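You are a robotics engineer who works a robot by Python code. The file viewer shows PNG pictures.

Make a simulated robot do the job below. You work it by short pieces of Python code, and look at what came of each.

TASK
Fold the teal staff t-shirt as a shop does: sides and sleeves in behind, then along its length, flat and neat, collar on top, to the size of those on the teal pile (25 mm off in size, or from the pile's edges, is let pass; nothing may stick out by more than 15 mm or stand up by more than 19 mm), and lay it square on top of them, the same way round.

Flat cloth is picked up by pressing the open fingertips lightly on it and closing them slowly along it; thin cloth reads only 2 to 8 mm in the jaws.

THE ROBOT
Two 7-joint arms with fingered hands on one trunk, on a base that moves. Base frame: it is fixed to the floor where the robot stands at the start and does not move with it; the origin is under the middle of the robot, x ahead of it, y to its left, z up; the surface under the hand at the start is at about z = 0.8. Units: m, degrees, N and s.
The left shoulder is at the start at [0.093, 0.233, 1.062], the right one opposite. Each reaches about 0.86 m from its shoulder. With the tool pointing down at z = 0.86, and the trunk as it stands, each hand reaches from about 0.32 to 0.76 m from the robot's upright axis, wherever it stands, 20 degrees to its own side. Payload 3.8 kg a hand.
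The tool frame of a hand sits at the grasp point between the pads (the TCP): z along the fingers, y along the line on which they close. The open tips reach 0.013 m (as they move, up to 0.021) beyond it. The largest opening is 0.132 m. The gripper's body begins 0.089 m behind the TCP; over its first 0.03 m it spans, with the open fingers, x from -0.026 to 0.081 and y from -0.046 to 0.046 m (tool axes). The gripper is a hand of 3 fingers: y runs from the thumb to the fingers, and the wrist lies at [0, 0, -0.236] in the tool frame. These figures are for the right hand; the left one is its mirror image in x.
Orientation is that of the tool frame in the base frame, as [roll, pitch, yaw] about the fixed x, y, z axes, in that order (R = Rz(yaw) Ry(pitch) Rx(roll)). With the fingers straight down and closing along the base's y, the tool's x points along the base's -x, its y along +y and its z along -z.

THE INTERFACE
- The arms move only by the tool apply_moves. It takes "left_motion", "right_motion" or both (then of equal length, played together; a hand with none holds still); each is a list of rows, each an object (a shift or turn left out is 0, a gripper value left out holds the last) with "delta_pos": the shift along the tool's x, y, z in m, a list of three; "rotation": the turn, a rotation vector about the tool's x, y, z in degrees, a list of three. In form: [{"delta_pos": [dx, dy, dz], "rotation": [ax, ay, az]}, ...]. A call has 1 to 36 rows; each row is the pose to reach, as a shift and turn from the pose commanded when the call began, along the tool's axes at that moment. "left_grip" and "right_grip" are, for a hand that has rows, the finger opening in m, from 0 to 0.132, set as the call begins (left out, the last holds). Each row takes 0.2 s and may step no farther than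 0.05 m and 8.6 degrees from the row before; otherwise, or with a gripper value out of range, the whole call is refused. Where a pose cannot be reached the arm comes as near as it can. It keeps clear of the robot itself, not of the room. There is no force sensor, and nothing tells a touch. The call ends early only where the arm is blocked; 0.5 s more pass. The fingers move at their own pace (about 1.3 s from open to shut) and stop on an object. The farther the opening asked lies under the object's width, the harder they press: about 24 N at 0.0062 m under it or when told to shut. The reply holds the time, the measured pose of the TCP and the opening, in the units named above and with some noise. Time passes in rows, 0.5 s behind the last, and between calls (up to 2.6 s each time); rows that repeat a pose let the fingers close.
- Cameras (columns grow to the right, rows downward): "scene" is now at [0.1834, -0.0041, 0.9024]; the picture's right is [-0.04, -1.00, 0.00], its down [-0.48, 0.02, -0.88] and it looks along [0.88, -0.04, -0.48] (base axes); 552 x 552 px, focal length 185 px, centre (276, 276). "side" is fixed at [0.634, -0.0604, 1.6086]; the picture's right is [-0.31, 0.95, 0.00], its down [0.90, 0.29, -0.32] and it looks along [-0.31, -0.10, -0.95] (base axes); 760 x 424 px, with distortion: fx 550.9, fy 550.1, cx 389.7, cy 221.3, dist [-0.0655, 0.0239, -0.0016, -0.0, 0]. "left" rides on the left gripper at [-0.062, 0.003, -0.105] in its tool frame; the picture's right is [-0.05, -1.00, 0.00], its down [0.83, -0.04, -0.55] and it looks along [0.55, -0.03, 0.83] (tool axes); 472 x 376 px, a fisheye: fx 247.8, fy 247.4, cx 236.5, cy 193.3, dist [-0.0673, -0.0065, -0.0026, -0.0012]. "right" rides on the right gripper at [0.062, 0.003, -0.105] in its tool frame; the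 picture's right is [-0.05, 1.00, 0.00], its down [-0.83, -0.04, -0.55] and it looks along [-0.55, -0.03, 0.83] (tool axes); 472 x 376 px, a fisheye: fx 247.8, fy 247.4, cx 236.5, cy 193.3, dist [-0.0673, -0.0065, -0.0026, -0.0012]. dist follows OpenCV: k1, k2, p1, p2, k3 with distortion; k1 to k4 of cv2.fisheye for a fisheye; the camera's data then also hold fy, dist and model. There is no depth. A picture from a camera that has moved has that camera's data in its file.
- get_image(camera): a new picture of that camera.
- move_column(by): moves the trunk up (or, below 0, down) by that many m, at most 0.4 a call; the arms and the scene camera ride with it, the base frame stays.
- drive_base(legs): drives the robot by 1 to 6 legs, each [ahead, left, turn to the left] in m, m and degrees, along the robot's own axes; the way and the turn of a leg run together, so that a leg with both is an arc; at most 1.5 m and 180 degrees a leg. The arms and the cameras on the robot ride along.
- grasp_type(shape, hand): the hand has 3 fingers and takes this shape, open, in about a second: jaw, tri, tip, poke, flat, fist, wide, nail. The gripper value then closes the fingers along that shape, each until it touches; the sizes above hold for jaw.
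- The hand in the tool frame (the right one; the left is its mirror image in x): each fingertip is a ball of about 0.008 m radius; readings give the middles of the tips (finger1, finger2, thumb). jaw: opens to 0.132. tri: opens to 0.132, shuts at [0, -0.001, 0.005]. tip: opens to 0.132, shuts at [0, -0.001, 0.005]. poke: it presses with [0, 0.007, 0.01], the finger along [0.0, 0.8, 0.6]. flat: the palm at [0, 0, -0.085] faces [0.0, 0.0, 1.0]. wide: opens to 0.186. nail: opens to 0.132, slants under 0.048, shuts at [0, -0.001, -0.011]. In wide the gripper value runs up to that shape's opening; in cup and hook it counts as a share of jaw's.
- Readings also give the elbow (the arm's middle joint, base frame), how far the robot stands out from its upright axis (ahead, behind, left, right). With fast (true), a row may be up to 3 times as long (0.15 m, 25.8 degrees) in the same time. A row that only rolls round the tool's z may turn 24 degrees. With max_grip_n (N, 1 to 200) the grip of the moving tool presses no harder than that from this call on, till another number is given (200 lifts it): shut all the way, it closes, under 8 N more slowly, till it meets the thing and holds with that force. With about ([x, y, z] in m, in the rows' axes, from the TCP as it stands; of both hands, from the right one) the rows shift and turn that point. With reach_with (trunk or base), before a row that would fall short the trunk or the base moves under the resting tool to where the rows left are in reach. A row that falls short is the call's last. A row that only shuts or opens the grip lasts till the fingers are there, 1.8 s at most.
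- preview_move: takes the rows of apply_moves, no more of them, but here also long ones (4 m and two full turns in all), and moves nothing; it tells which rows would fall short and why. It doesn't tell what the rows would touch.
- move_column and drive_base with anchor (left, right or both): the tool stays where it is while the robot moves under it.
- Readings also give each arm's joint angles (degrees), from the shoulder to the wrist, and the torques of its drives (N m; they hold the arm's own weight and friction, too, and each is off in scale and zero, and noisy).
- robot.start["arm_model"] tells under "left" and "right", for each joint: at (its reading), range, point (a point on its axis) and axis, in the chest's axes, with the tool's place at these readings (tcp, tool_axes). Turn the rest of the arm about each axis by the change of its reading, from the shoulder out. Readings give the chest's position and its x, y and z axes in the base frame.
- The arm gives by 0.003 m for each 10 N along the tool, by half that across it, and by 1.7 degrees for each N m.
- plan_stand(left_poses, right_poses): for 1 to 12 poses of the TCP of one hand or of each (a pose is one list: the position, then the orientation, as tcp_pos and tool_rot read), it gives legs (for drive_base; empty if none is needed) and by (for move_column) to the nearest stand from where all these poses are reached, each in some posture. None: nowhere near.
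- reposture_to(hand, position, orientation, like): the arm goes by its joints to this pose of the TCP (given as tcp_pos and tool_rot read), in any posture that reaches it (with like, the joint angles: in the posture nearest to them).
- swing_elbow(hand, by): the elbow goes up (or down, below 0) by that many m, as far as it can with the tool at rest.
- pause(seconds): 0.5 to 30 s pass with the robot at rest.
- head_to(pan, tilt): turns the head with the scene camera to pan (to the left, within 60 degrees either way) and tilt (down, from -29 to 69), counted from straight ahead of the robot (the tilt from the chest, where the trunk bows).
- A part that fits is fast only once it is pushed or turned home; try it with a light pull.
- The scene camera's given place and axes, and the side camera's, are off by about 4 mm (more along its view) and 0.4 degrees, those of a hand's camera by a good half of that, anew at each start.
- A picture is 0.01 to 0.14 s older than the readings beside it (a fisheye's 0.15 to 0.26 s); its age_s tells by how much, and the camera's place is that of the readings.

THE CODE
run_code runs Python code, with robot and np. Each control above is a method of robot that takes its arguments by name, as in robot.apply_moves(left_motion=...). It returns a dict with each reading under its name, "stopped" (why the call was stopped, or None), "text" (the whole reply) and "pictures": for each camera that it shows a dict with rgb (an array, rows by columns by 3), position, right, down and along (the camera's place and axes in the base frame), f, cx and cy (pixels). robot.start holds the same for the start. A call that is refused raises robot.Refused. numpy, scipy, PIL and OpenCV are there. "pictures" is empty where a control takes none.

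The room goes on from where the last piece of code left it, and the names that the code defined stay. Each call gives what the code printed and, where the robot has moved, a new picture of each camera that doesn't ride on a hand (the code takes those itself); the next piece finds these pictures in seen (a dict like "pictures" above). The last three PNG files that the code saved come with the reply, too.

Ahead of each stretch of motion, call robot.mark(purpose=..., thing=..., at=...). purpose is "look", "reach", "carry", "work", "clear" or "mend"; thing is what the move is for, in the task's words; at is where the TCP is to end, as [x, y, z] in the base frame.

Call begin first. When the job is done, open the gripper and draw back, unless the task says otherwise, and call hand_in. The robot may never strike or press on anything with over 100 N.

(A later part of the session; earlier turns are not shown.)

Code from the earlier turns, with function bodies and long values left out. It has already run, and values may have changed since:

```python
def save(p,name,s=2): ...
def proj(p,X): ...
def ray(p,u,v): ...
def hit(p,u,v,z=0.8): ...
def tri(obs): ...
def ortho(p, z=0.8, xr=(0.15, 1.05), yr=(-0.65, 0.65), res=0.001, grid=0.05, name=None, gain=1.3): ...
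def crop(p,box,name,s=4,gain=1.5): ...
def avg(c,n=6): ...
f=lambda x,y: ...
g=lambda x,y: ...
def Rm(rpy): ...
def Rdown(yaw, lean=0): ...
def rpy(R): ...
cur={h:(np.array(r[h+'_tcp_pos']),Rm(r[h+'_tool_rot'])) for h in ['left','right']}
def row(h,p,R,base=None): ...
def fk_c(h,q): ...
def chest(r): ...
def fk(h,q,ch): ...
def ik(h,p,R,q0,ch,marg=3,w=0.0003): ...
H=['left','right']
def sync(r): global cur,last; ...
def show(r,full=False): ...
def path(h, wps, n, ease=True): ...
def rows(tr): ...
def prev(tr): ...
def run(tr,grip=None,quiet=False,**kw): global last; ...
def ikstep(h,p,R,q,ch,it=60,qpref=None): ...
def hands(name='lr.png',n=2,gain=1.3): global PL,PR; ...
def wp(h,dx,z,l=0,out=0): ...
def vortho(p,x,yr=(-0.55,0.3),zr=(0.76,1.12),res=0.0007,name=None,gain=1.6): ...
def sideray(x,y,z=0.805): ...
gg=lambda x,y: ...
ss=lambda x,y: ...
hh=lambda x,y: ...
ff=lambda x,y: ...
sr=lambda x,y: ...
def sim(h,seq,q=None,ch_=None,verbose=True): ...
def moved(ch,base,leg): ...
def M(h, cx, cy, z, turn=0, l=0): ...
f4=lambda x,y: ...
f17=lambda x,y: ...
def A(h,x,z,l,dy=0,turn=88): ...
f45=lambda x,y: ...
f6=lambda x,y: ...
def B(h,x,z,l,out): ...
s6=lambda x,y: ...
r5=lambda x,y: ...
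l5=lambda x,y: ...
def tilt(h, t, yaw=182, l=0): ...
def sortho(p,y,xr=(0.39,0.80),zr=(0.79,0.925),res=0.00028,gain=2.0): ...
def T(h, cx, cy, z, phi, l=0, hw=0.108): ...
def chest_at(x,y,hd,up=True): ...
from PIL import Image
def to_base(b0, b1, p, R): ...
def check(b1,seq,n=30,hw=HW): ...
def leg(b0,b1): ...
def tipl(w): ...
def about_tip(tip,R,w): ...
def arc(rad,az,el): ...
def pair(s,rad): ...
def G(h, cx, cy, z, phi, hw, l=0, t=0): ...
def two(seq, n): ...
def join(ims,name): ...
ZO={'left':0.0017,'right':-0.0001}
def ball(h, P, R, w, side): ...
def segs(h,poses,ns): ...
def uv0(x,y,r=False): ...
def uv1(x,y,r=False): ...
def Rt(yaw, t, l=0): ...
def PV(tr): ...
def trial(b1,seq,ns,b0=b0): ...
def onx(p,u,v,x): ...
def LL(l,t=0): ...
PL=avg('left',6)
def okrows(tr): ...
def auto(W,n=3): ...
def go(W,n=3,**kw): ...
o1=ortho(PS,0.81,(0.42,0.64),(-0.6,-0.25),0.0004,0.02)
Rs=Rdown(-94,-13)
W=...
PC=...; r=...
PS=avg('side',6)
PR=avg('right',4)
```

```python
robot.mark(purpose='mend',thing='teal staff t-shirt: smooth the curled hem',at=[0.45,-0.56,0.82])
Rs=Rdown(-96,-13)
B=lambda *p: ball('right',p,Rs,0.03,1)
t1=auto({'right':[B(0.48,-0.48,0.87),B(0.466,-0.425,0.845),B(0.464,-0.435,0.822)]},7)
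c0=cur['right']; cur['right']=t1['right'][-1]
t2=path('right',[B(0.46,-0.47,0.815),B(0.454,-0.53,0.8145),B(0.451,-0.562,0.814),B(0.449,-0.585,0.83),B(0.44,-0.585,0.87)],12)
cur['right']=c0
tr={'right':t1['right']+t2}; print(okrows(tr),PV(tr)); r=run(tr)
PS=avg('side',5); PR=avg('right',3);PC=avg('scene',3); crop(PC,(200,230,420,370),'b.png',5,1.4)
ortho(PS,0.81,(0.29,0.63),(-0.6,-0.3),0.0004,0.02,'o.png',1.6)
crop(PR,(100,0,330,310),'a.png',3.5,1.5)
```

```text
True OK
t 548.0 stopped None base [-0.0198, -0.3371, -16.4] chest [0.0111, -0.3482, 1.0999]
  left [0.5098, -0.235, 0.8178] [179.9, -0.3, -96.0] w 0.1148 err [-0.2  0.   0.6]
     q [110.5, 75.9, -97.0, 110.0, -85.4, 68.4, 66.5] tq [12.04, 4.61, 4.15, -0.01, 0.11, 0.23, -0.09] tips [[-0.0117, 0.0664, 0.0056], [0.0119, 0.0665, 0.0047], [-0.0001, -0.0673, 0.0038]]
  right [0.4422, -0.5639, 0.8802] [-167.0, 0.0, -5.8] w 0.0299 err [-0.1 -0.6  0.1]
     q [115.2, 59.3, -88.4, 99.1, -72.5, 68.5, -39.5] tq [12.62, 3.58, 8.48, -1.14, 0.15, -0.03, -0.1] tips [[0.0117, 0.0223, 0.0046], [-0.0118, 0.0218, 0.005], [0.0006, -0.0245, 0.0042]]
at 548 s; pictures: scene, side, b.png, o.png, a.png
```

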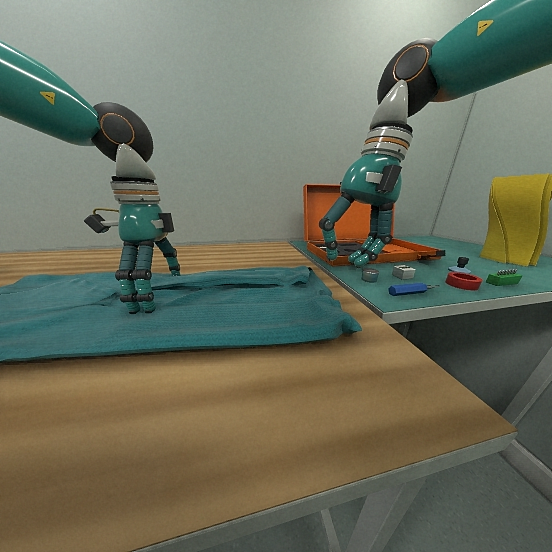

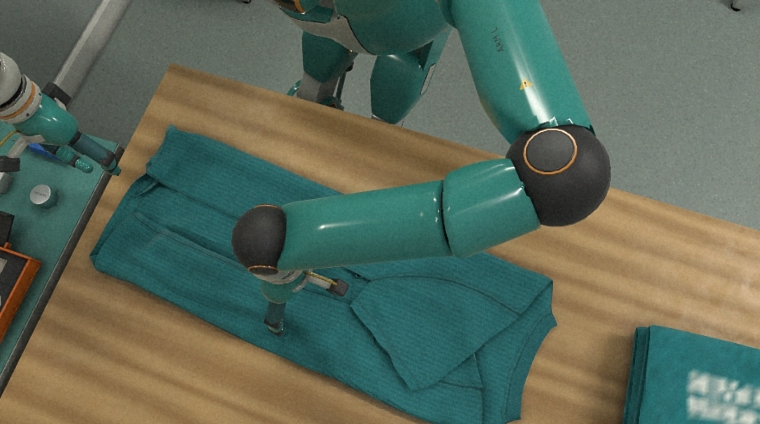

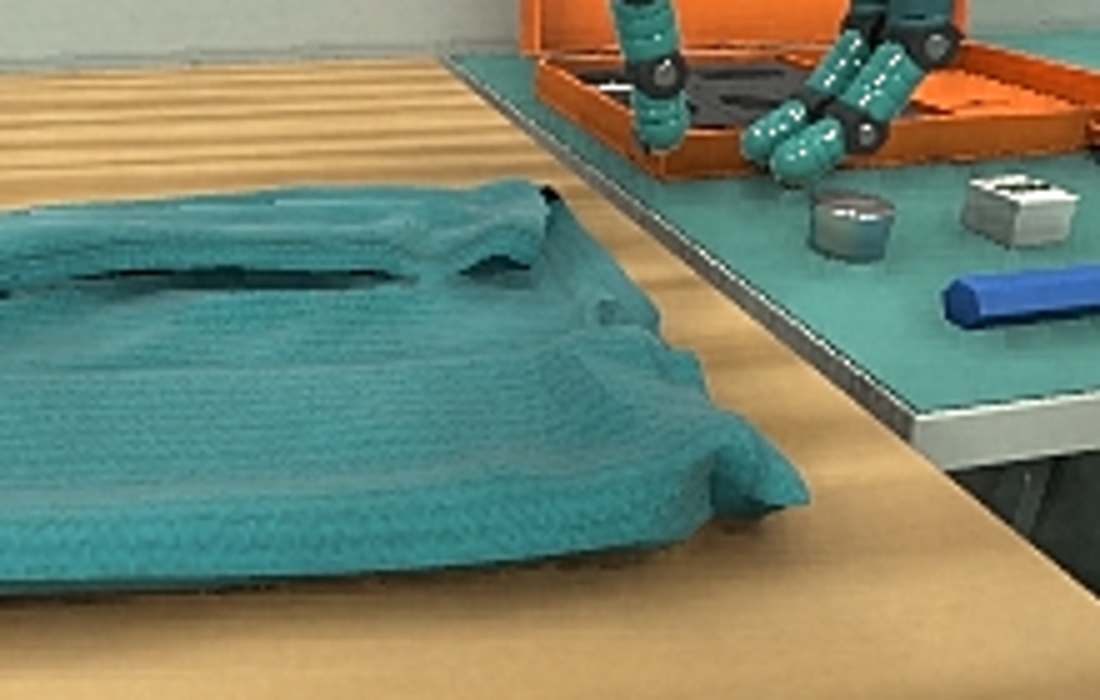

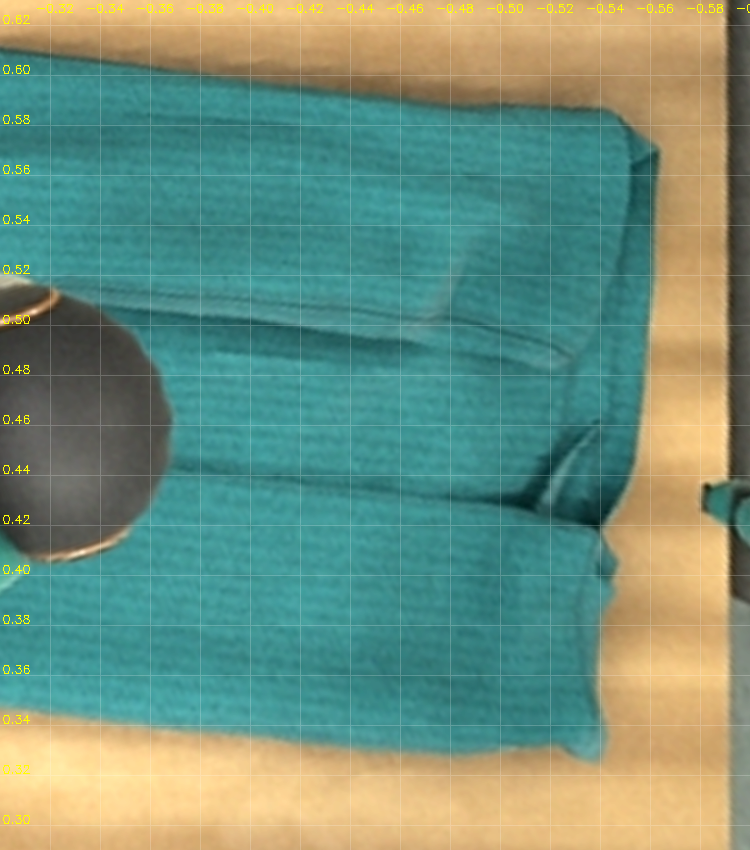

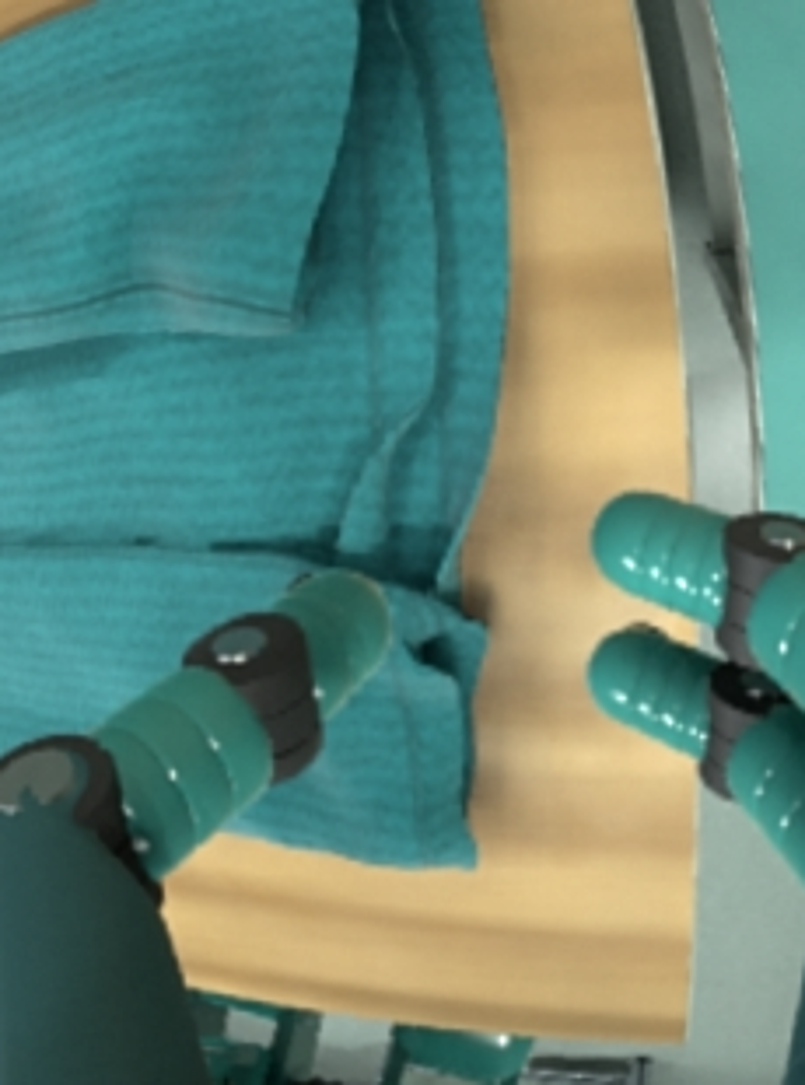

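```python
robot.mark(purpose='mend',thing='teal staff t-shirt: smooth the curled hem',at=[0.395,-0.56,0.82])
t1=auto({'right':[B(0.42,-0.49,0.87),B(0.412,-0.435,0.845),B(0.409,-0.445,0.824)]},7)
c0=cur['right']; cur['right']=t1['right'][-1]
t2=path('right',[B(0.406,-0.475,0.8165),B(0.40,-0.53,0.816),B(0.397,-0.56,0.8145),B(0.395,-0.58,0.83),B(0.39,-0.58,0.87)],12)
cur['right']=c0
tr={'right':t1['right']+t2}; print(okrows(tr),PV(tr)); r=run(tr)
PS=avg('side',5); PR=avg('right',3);PC=avg('scene',3); crop(PC,(200,230,420,370),'b.png',5,1.4)
ortho(PS,0.81,(0.29,0.63),(-0.6,-0.3),0.0004,0.02,'o.png',1.6)
crop(PR,(100,0,330,310),'a.png',3.5,1.5)
```

```text
True OK
t 552.3 stopped None base [-0.0198, -0.337, -16.4] chest [0.0108, -0.3481, 1.1013]
  left [0.5098, -0.2351, 0.8179] [179.9, -0.3, -96.0] w 0.1157 err [-0.2 -0.1  0.7]
     q [110.3, 75.7, -97.1, 109.8, -85.4, 68.3, 66.4] tq [11.52, 4.21, 4.0, 0.01, 0.08, 0.2, -0.06] tips [[-0.0117, 0.0664, 0.0056], [0.0121, 0.0658, 0.0065], [-0.0001, -0.0673, 0.0038]]
  right [0.3918, -0.5585, 0.8804] [-167.0, 0.1, -5.8] w 0.0299 err [-0.5 -0.2  0.3]
     q [116.5, 64.7, -90.3, 111.6, -74.4, 65.3, -32.5] tq [11.62, 2.99, 8.42, -1.06, 0.14, 0.01, -0.08] tips [[0.0117, 0.0223, 0.0046], [-0.0118, 0.0218, 0.005], [0.0006, -0.0245, 0.0042]]
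at 552 s; pictures: scene, side, b.png, o.png, a.png
```

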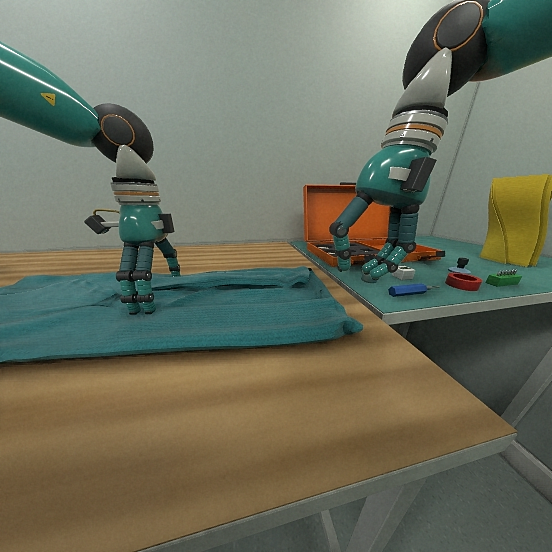

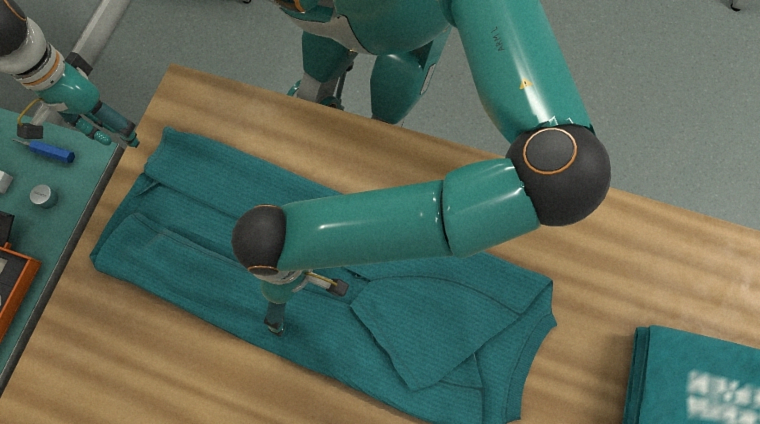

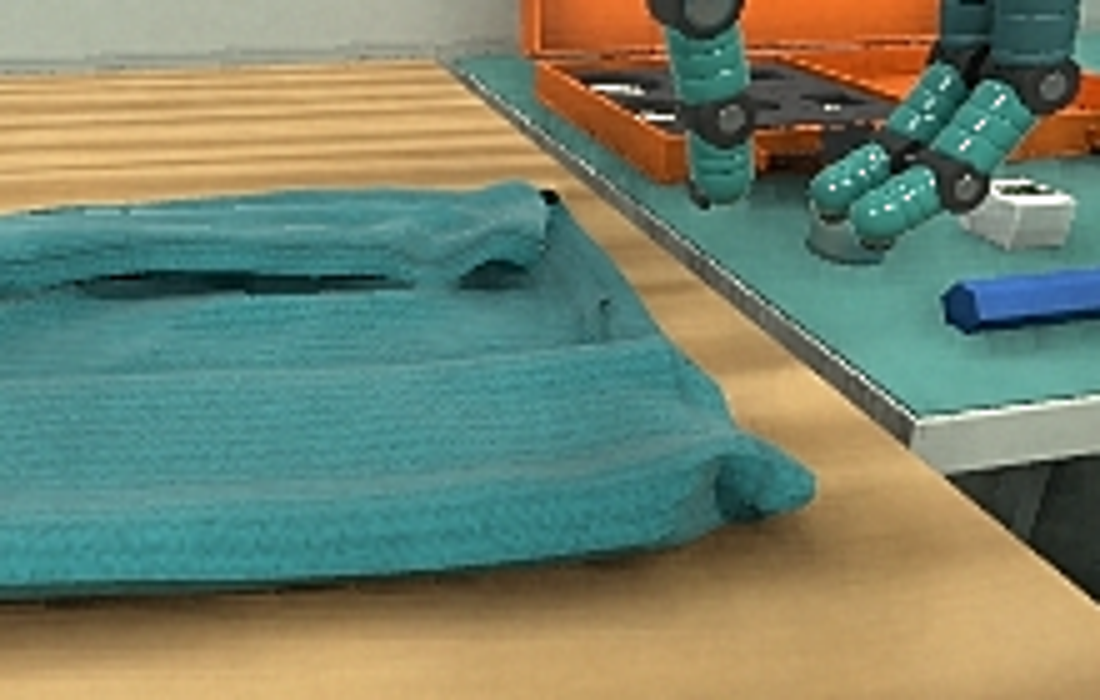

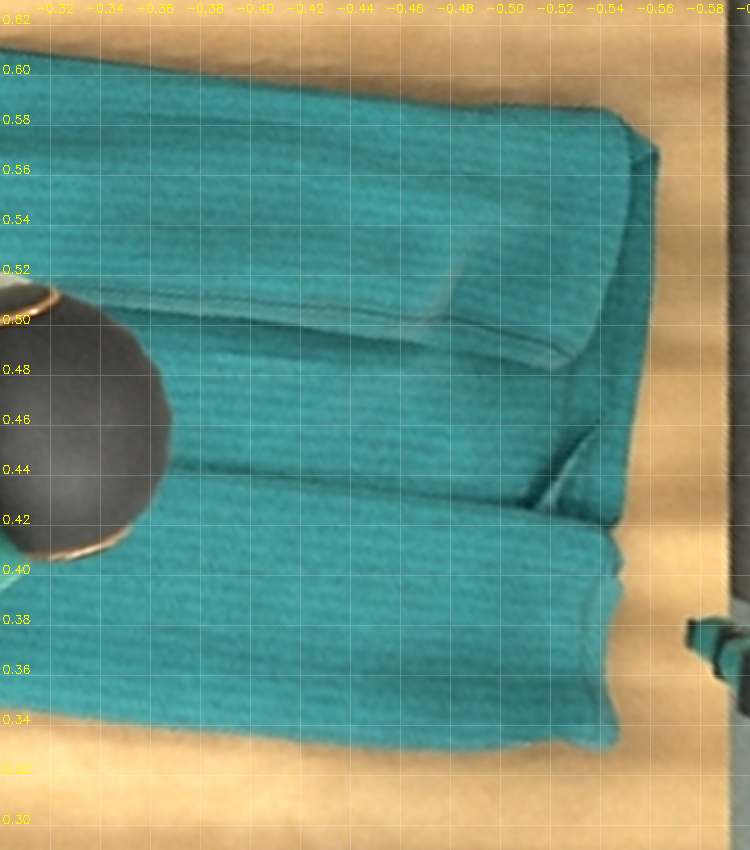

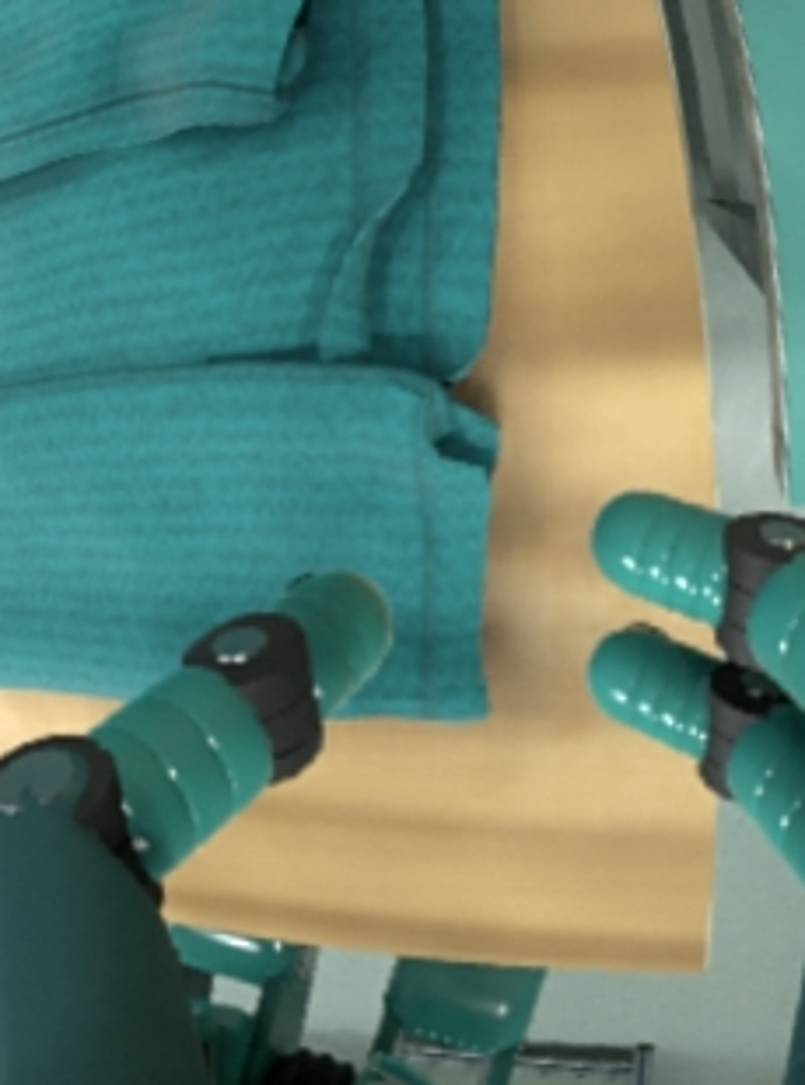

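```python
robot.mark(purpose='reach',thing='teal staff t-shirt: hem corners',at=[0.454,-0.516,0.817])
phi=-4
gl=G('left',0.454,-0.516,0.85,phi,0.103); gr=G('right',0.454,-0.516,0.85,phi,0.103)
W={'left':[((0.51,-0.238,0.86),Rdown(174)),((0.53,-0.36,0.885),Rdown(135)),((0.555,-0.50,0.87),Rdown(90)),gl],
   'right':[((0.365,-0.53,0.875),Rdown(-95,-5)),gr]}
r=go(W,10,grip=0.036)
hands('lr.png',3)
oL=ortho(PL,0.81,(0.50,0.62),(-0.59,-0.46),0.00025,0.01); oR=ortho(PR,0.81,(0.30,0.42),(-0.59,-0.46),0.00025,0.01); join([oL,oR],'o.png')
print(gl[0],gr[0])
```

```text
t 556.2 stopped None base [-0.0199, -0.337, -16.4] chest [0.011, -0.348, 1.0998]
  left [0.5558, -0.5231, 0.8498] [179.8, 0.0, 176.1] w 0.035 err [-0.9  0.1 -0.2]
     q [116.8, 23.9, -88.2, 52.2, -78.7, 81.8, -25.6] tq [19.63, 6.46, 4.06, -0.23, -0.07, 0.02, 0.06] tips [[-0.0124, 0.026, 0.0053], [0.0121, 0.0258, 0.0052], [0.0001, -0.0277, 0.0033]]
  right [0.3512, -0.5085, 0.8499] [-179.9, 0.2, -4.2] w 0.0359 err [-0.1  0.3 -0.1]
     q [122.3, 51.3, -96.2, 118.0, -83.5, 69.7, -12.0] tq [12.46, 3.99, 8.0, -0.73, 0.01, 0.21, 0.03] tips [[0.0122, 0.0261, 0.0057], [-0.0121, 0.0259, 0.0058], [0.0005, -0.0274, 0.0036]]
[ 0.557 -0.523  0.85 ] [ 0.351 -0.509  0.85 ]
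at 556 s; pictures: scene, side, lr.png, o.png
```

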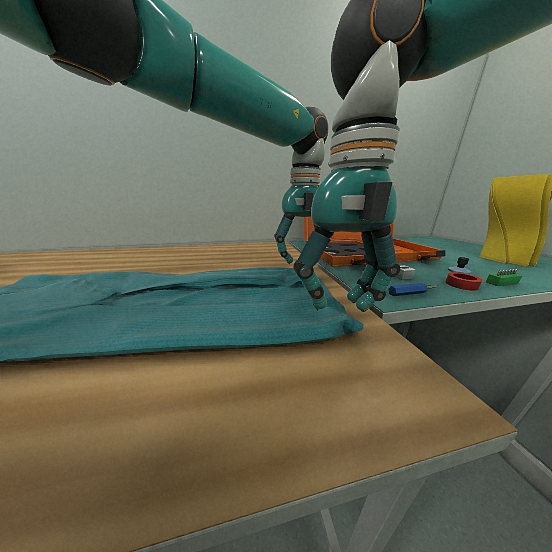

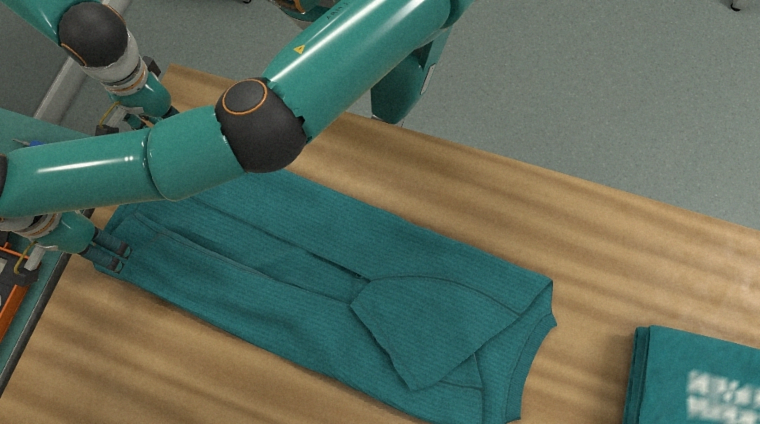

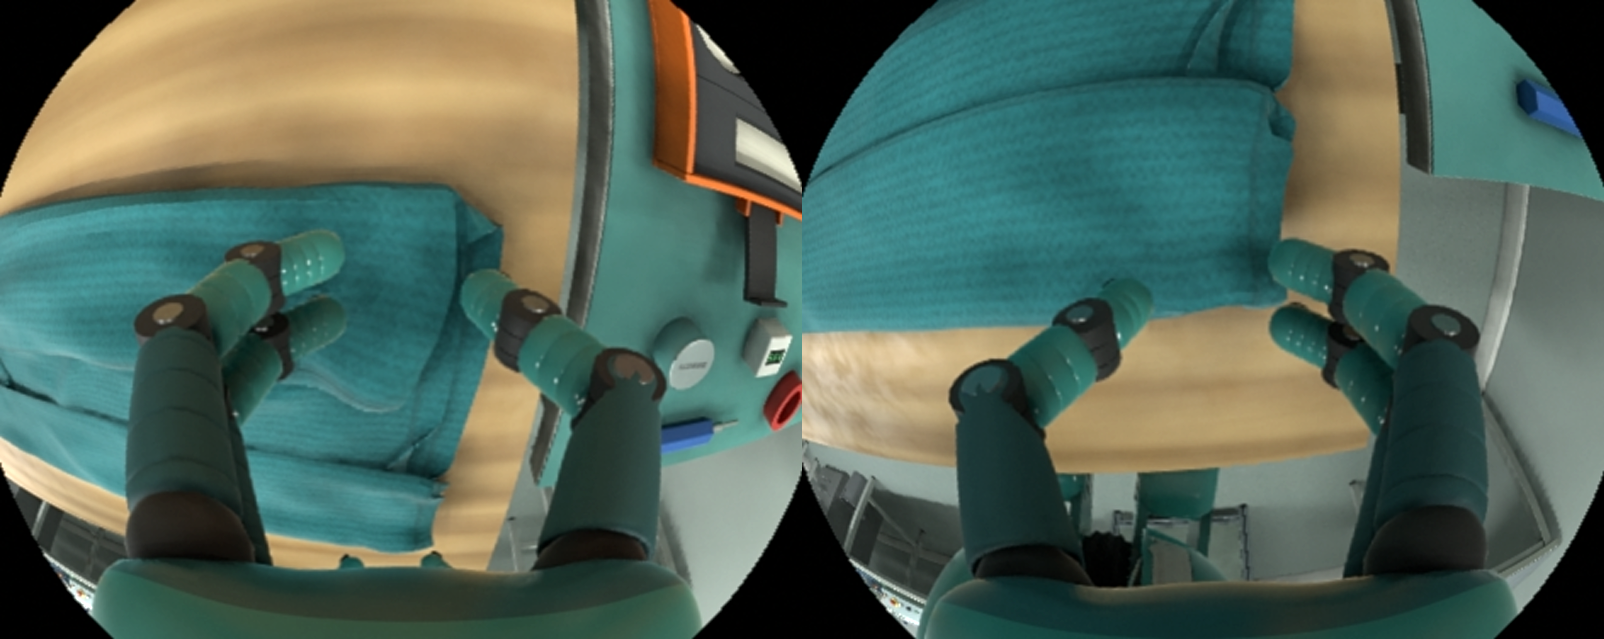

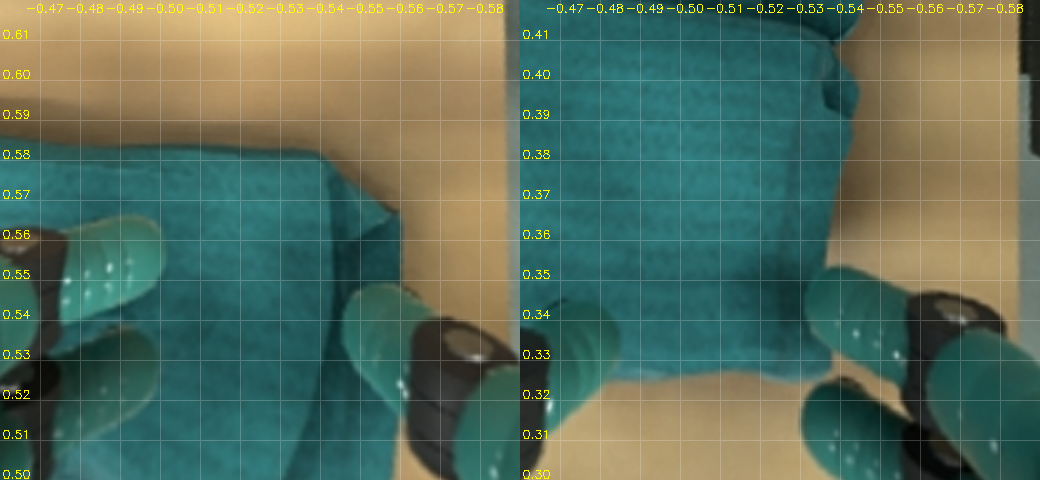

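```python
b0=(-0.0199,-0.337,-16.4)
def UV(u,v,a=6):
    s,c=np.sin(np.radians(a)),np.cos(np.radians(a)); return (c*v+s*u,-s*v+c*u)
print(UV(0.10,0.501),UV(0.025,0.502))
seq1=[(0.454,-0.51,0.83,-2,0.103,*LL(0)),(0.458,-0.475,0.875,-4,0.103,*LL(8)),(0.468,-0.375,0.975,-9,0.103,*LL(20))]
print(PV(two(seq1,14)))
for b1 in [(0.014,-0.02,-16.4),(0.014,-0.03,-14),(0.017,-0.03,-12)]:
    seq2=[(0.50,-0.03,0.975,-8,0.103,*LL(20)),(0.506,0.02,0.91,-10,0.103,*LL(22)),(0.509,0.047,0.84,-10,0.103,*LL(22))]
    print(b1,trial(b1,seq2,[8,3,3],b0))
    seq3=[(0.51,0.075,0.82,-6,0.103,*LL(0)),(0.505,0.07,0.95,-6,0.103,*LL(0)),(0.49,0.03,1.13,0,0.103,*LL(0)),(0.47,-0.03,1.20,25,0.103,*LL(10)),(0.43,-0.115,1.20,75,0.103,*LL(35))]
    print('   ',trial(b1,seq3,[8,4,5,5,9],b0))
```

```text
(np.float64(0.5087083159062702), np.float64(0.04708342943973294)) (np.float64(0.5018632030565645), np.float64(-0.02761024117615521))
OK
(0.014, -0.02, -16.4) OK
    OK
(0.014, -0.03, -14) OK
    OK
(0.017, -0.03, -12) OK
    OK
at 556 s; pictures: scene, side
```

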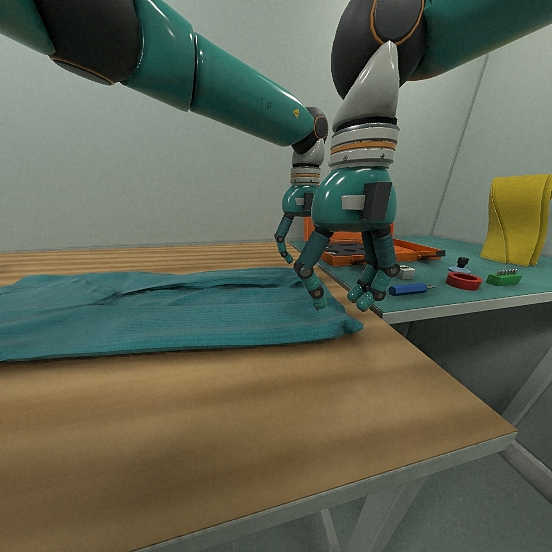

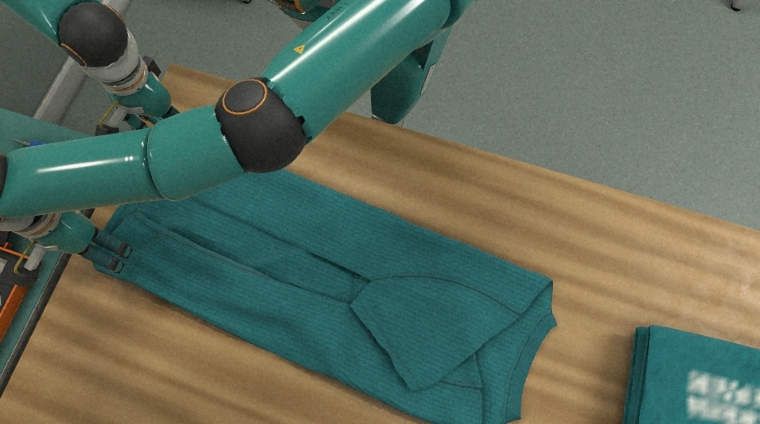

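```python
RL=Rdown(86,0); RR=Rdown(-94,0)
pL=np.array([0.557,-0.5135,0.8168]); pR=np.array([0.351,-0.5062,0.8148])
tr={'left':path('left',[(pL+[0,0,0.015],RL),(pL,RL)],5),'right':path('right',[(pR+[0,0,0.015],RR),(pR,RR)],5)}
r=run(tr)
robot.mark(purpose='work',thing='teal staff t-shirt: pinch the hem corners',at=[0.454,-0.51,0.816])
r=run({h:[cur[h]]*7 for h in H},grip=0.0,max_grip_n=7.5)
hands('lr.png',2)
```

```text
t 557.7 stopped None base [-0.0198, -0.337, -16.4] chest [0.0106, -0.3478, 1.0999]
  left [0.557, -0.5145, 0.8183] [179.9, 0.1, 176.2] w 0.0351 err [ 0.  -1.   1.5]
     q [114.0, 24.6, -89.2, 53.8, -80.3, 78.8, -25.1] tq [16.64, 5.05, 2.96, -0.12, -0.06, 0.12, -0.03] tips [[-0.0124, 0.026, 0.0053], [0.0121, 0.0258, 0.0052], [0.0001, -0.0277, 0.0033]]
  right [0.3511, -0.5055, 0.8162] [-179.9, 0.1, -4.3] w 0.0362 err [0.1 0.7 1.4]
     q [118.8, 49.0, -98.0, 117.0, -88.2, 67.5, -10.3] tq [11.04, 3.46, 6.52, -0.42, 0.05, 0.11, -0.04] tips [[0.0122, 0.0261, 0.0057], [-0.0121, 0.0259, 0.0058], [0.0005, -0.0274, 0.0036]]
t 559.6 stopped None base [-0.0198, -0.3371, -16.4] chest [0.0105, -0.3477, 1.0998]
  left [0.5569, -0.5138, 0.8194] [179.9, 0.1, 176.2] w 0.0 err [-0.1 -0.3  2.6]
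     q [114.0, 24.7, -89.2, 53.9, -80.3, 78.9, -25.1] tq [15.9, 4.61, 2.73, 0.26, 0.08, -0.23, -0.01] tips [[-0.0115, 0.0069, 0.0072], [0.0122, 0.0089, 0.0057], [0.0, -0.0145, 0.0055]]
  right [0.351, -0.5061, 0.8169] [-180.0, 0.0, -4.3] w 0.0006 err [0.  0.1 2.1]
     q [118.9, 49.1, -98.0, 117.1, -88.1, 67.6, -10.3] tq [10.91, 2.88, 6.28, -0.14, 0.16, -0.3, -0.05] tips [[0.012, 0.0065, 0.0058], [-0.0114, 0.0065, 0.0058], [0.0, -0.0156, 0.0049]]
at 560 s; pictures: scene, side, lr.png
```

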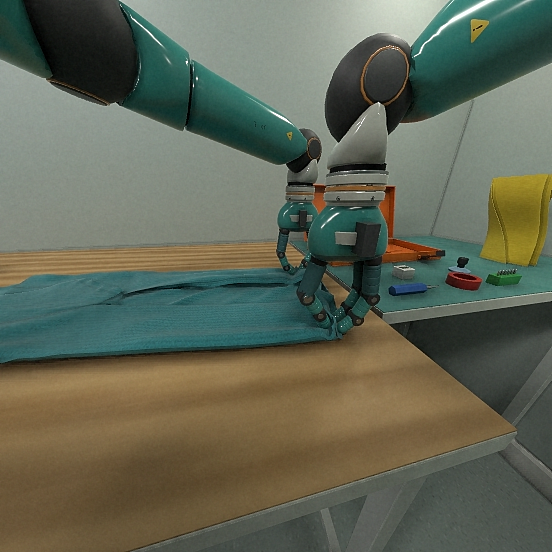

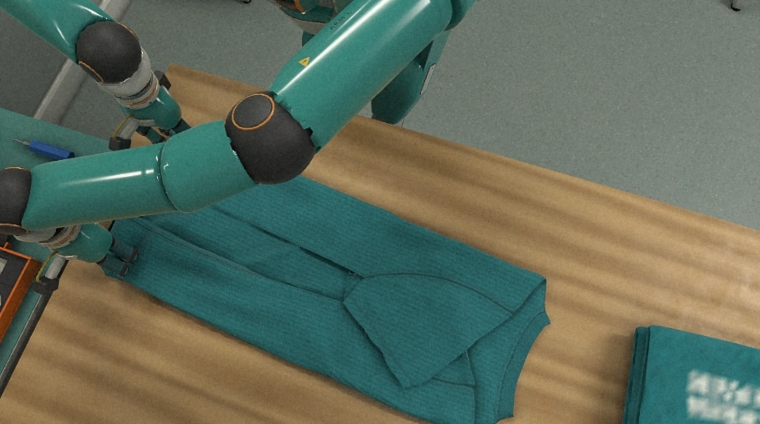

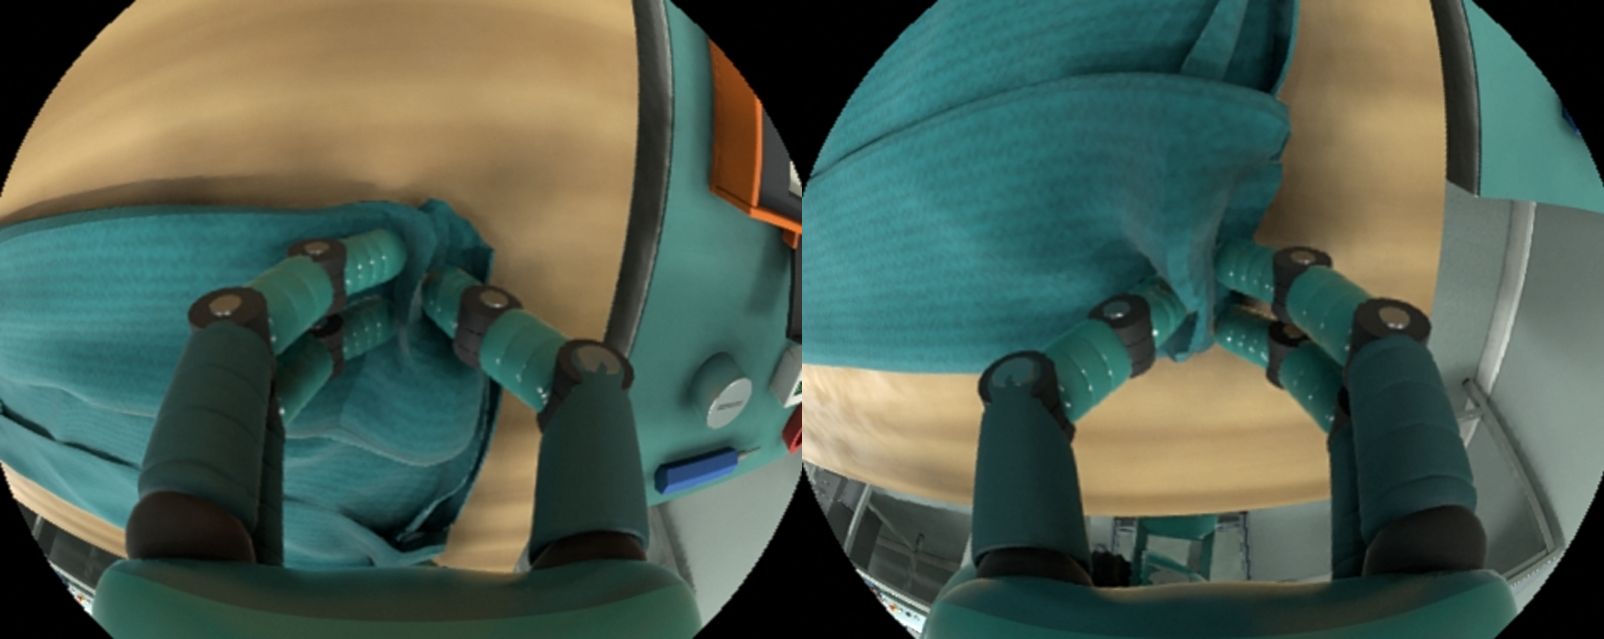

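```python
robot.mark(purpose='work',thing='teal staff t-shirt: fold the hem over to the shoulders',at=[0.508,0.04,0.84])
def pair(cx,cy,z,phi,hw,l,ophi=None):
    out={}
    for h in H:
        p,_=T(h,cx,cy,z,phi,l,hw); _,R=T(h,cx,cy,z,phi if ophi is None else ophi,l,hw)
        out[h]=(p+[0,0,ZO[h]-0.0008],R)
    return out
def seqW(rows_): 
    P=[pair(*s) for s in rows_]; return {h:[p[h] for p in P] for h in H}
r=go(seqW([(0.454,-0.508,0.83,-2,0.103,0,-4),(0.457,-0.485,0.875,-3,0.103,6,-4)]),5,max_grip_n=10)
hands('lr.png',2); PC=avg('scene',3); crop(PC,(220,220,420,370),'b.png',5,1.4)
```

```text
t 561.1 stopped None base [-0.0198, -0.337, -16.4] chest [0.0112, -0.3478, 1.0997]
  left [0.5601, -0.4908, 0.8768] [-173.7, 0.0, 176.0] w 0.0 err [ 0.2 -0.4  0.9]
     q [116.1, 36.5, -85.1, 67.2, -78.1, 77.8, -23.1] tq [18.06, 4.99, 5.09, -0.41, -0.04, -0.07, -0.02] tips [[-0.0121, 0.0057, 0.0059], [0.0122, 0.0073, 0.0063], [0.0002, -0.0107, 0.0045]]
  right [0.3541, -0.4796, 0.8746] [173.7, 0.0, -4.1] w 0.0013 err [-0.   0.   0.5]
     q [126.6, 43.1, -94.2, 113.9, -80.2, 77.2, -7.7] tq [12.64, 4.19, 8.12, -0.7, 0.12, 0.3, -0.09] tips [[0.0121, 0.0047, 0.0049], [-0.0113, 0.0048, 0.0051], [0.0005, -0.0139, 0.0046]]
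at 561 s; pictures: scene, side, lr.png, b.png
```

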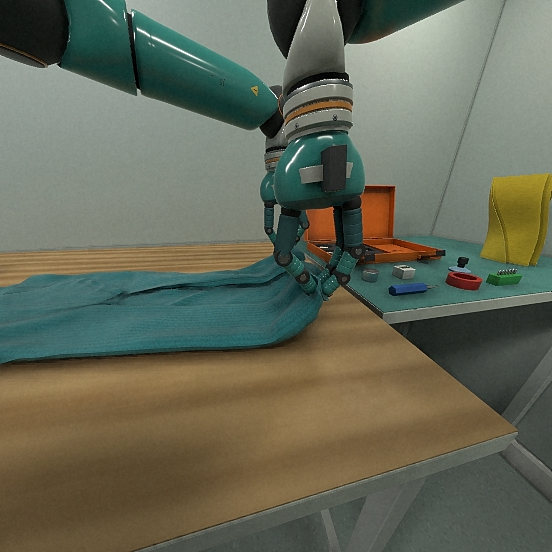

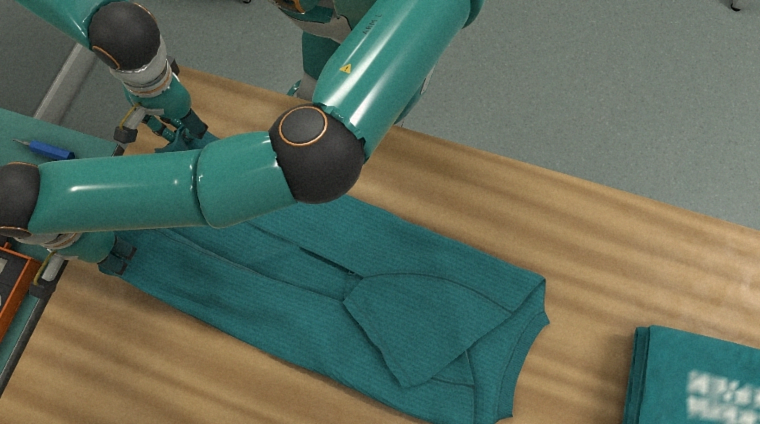

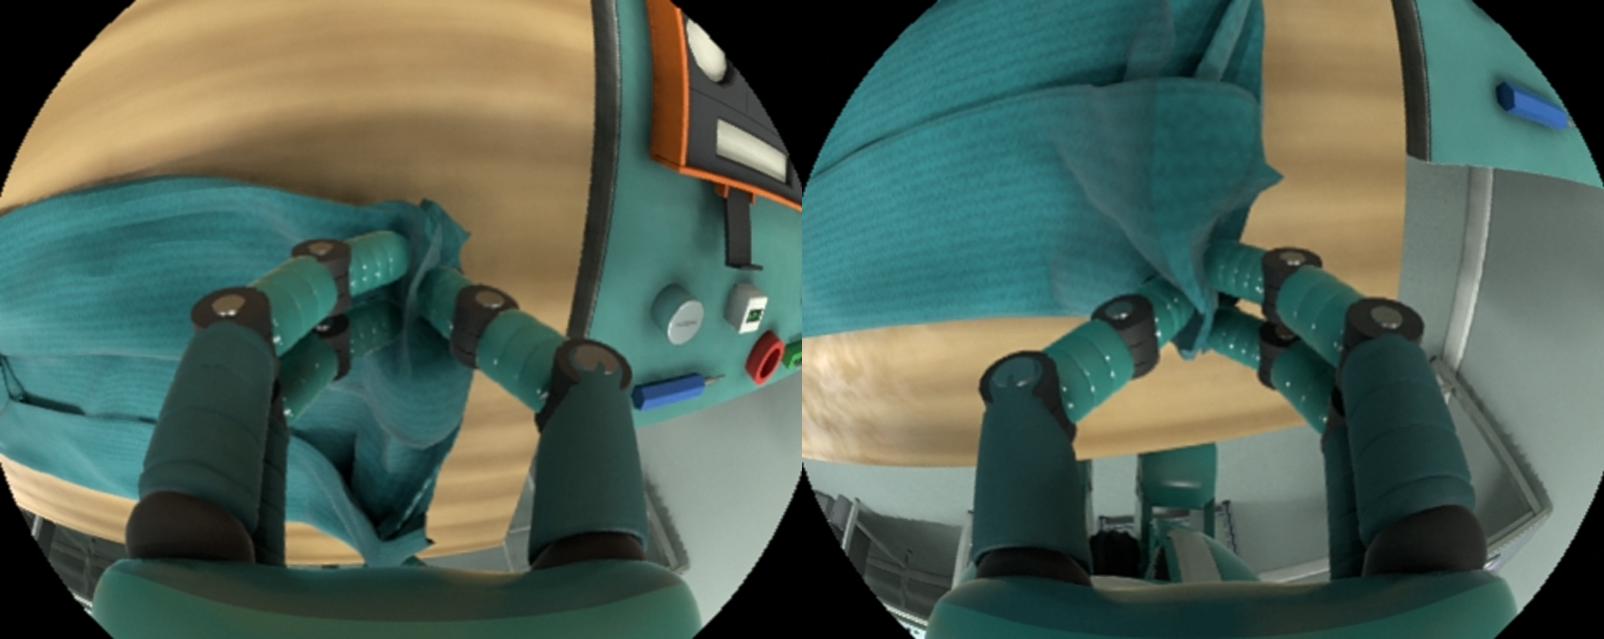

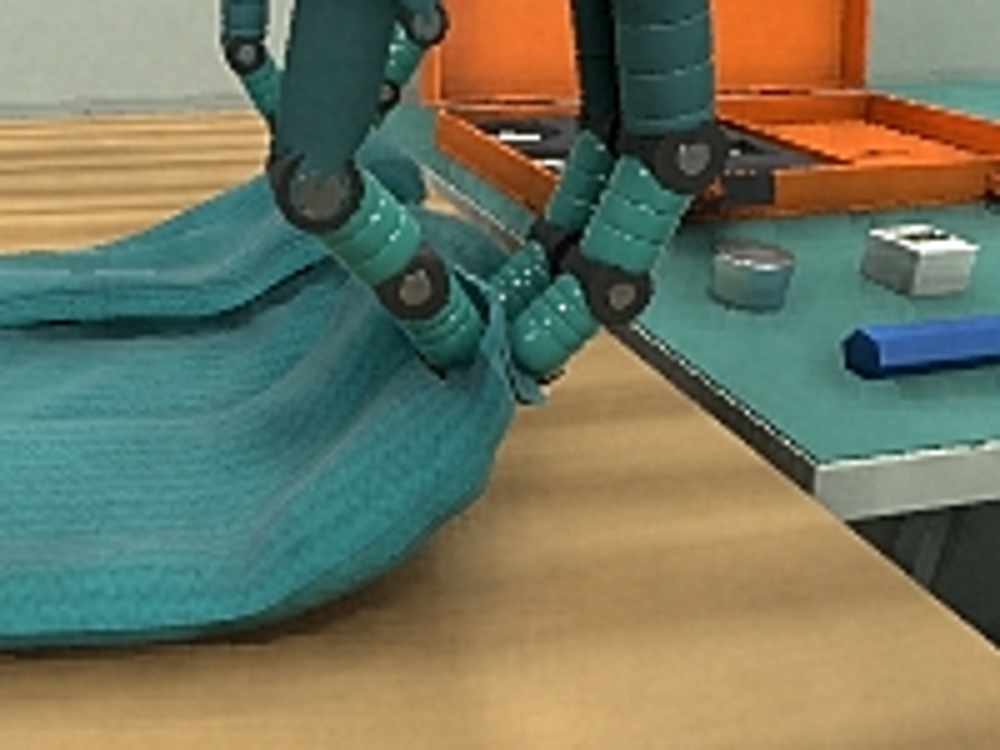

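```python
PS=avg('side',6); PL=avg('left',4); PR=avg('right',4)
crop(PS,(90,90,250,290),'a.png',5,1.8)
crop(PL,(150,100,320,345),'b.png',4,1.7)
crop(PR,(150,0,320,230),'c.png',4,1.7)
```

```text
at 561 s; pictures: a.png, b.png, c.png
```

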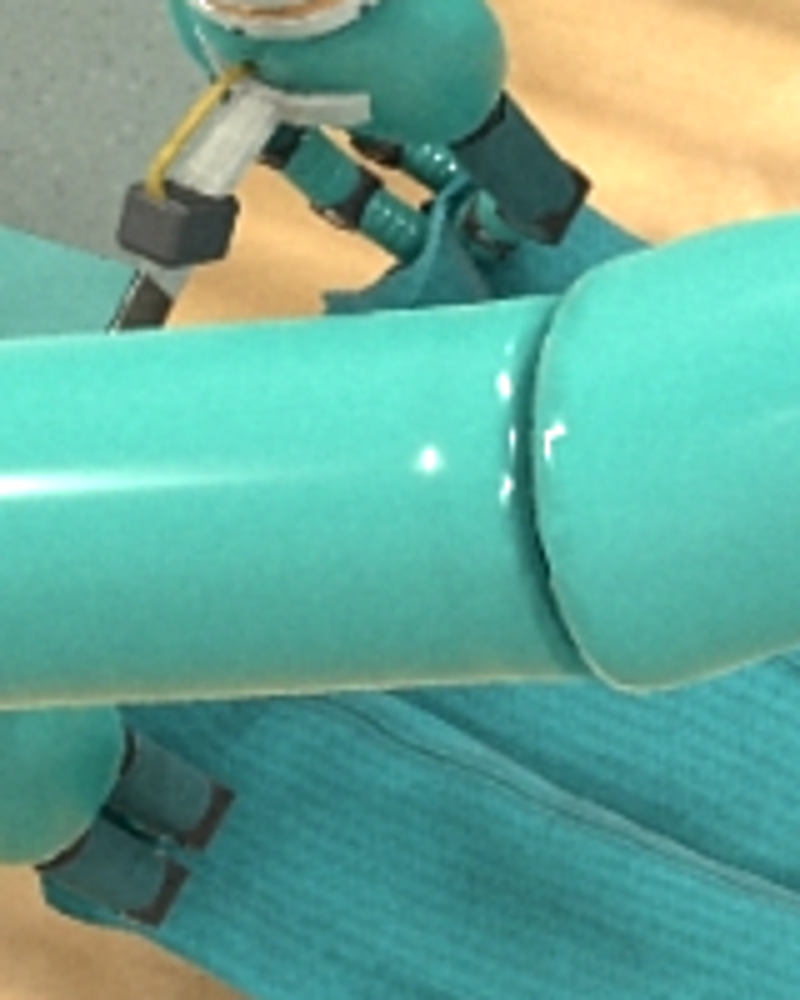

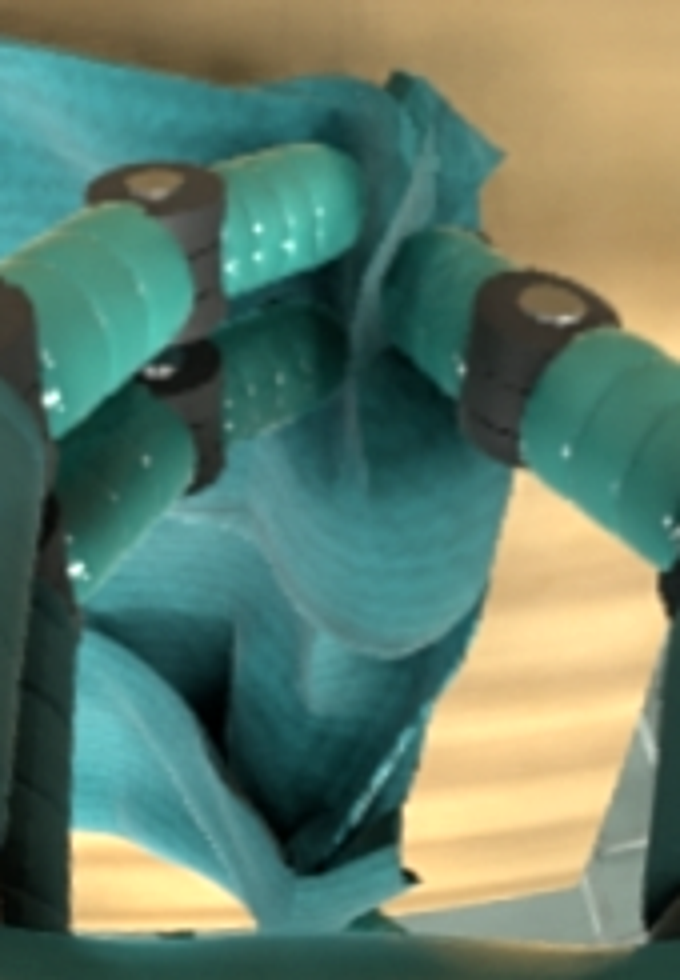

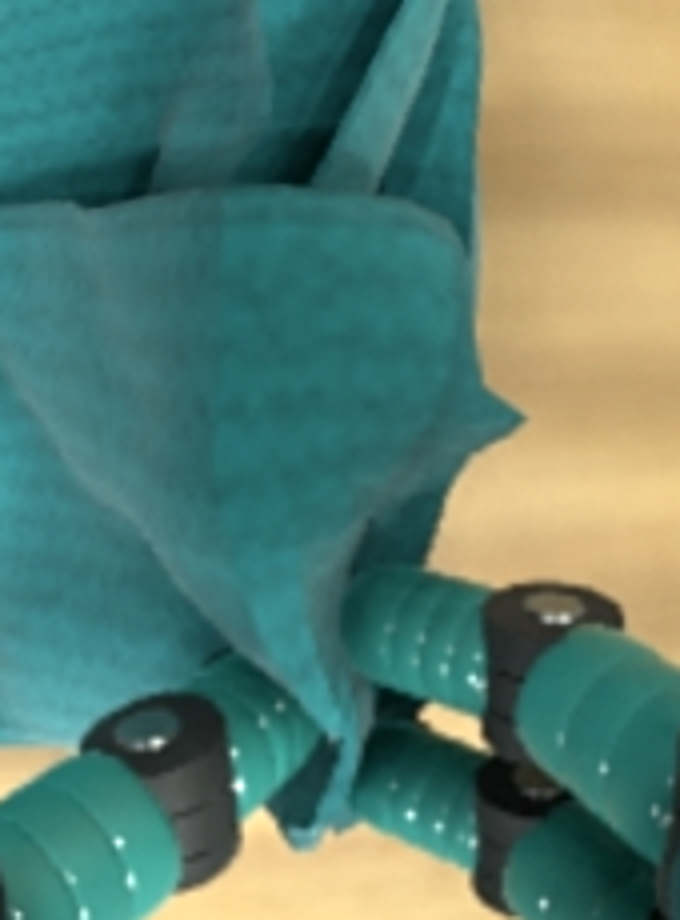

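```python
r=go(seqW([(0.462,-0.435,0.925,-6,0.104,14,-6),(0.468,-0.375,0.975,-8.5,0.104,20,-8)]),7)
hands('lr.png',2); PS=avg('side',4); crop(PS,(90,90,350,340),'a.png',4,1.6)
```

```text
t 563.2 stopped None base [-0.0198, -0.337, -16.4] chest [0.0101, -0.3476, 1.103]
  left [0.5707, -0.3905, 0.9757] [-159.8, 0.0, 172.0] w 0.0 err [-0.2 -0.1 -0.2]
     q [113.4, 61.5, -74.7, 84.0, -68.9, 77.3, -34.3] tq [17.06, 4.64, 5.64, -0.8, 0.19, -0.1, -0.07] tips [[-0.0121, 0.0057, 0.0059], [0.0121, 0.0067, 0.0053], [0.0002, -0.0107, 0.0045]]
  right [0.3652, -0.3588, 0.9746] [159.8, -0.1, -7.9] w 0.0012 err [0.1 0.8 0.5]
     q [140.4, 16.2, -88.7, 84.3, -65.1, 97.6, -5.0] tq [11.72, 7.2, 6.92, -1.9, -0.06, 0.4, -0.03] tips [[0.0121, 0.0047, 0.0049], [-0.0113, 0.0048, 0.0051], [0.0005, -0.0139, 0.0046]]
at 563 s; pictures: scene, side, lr.png, a.png
```

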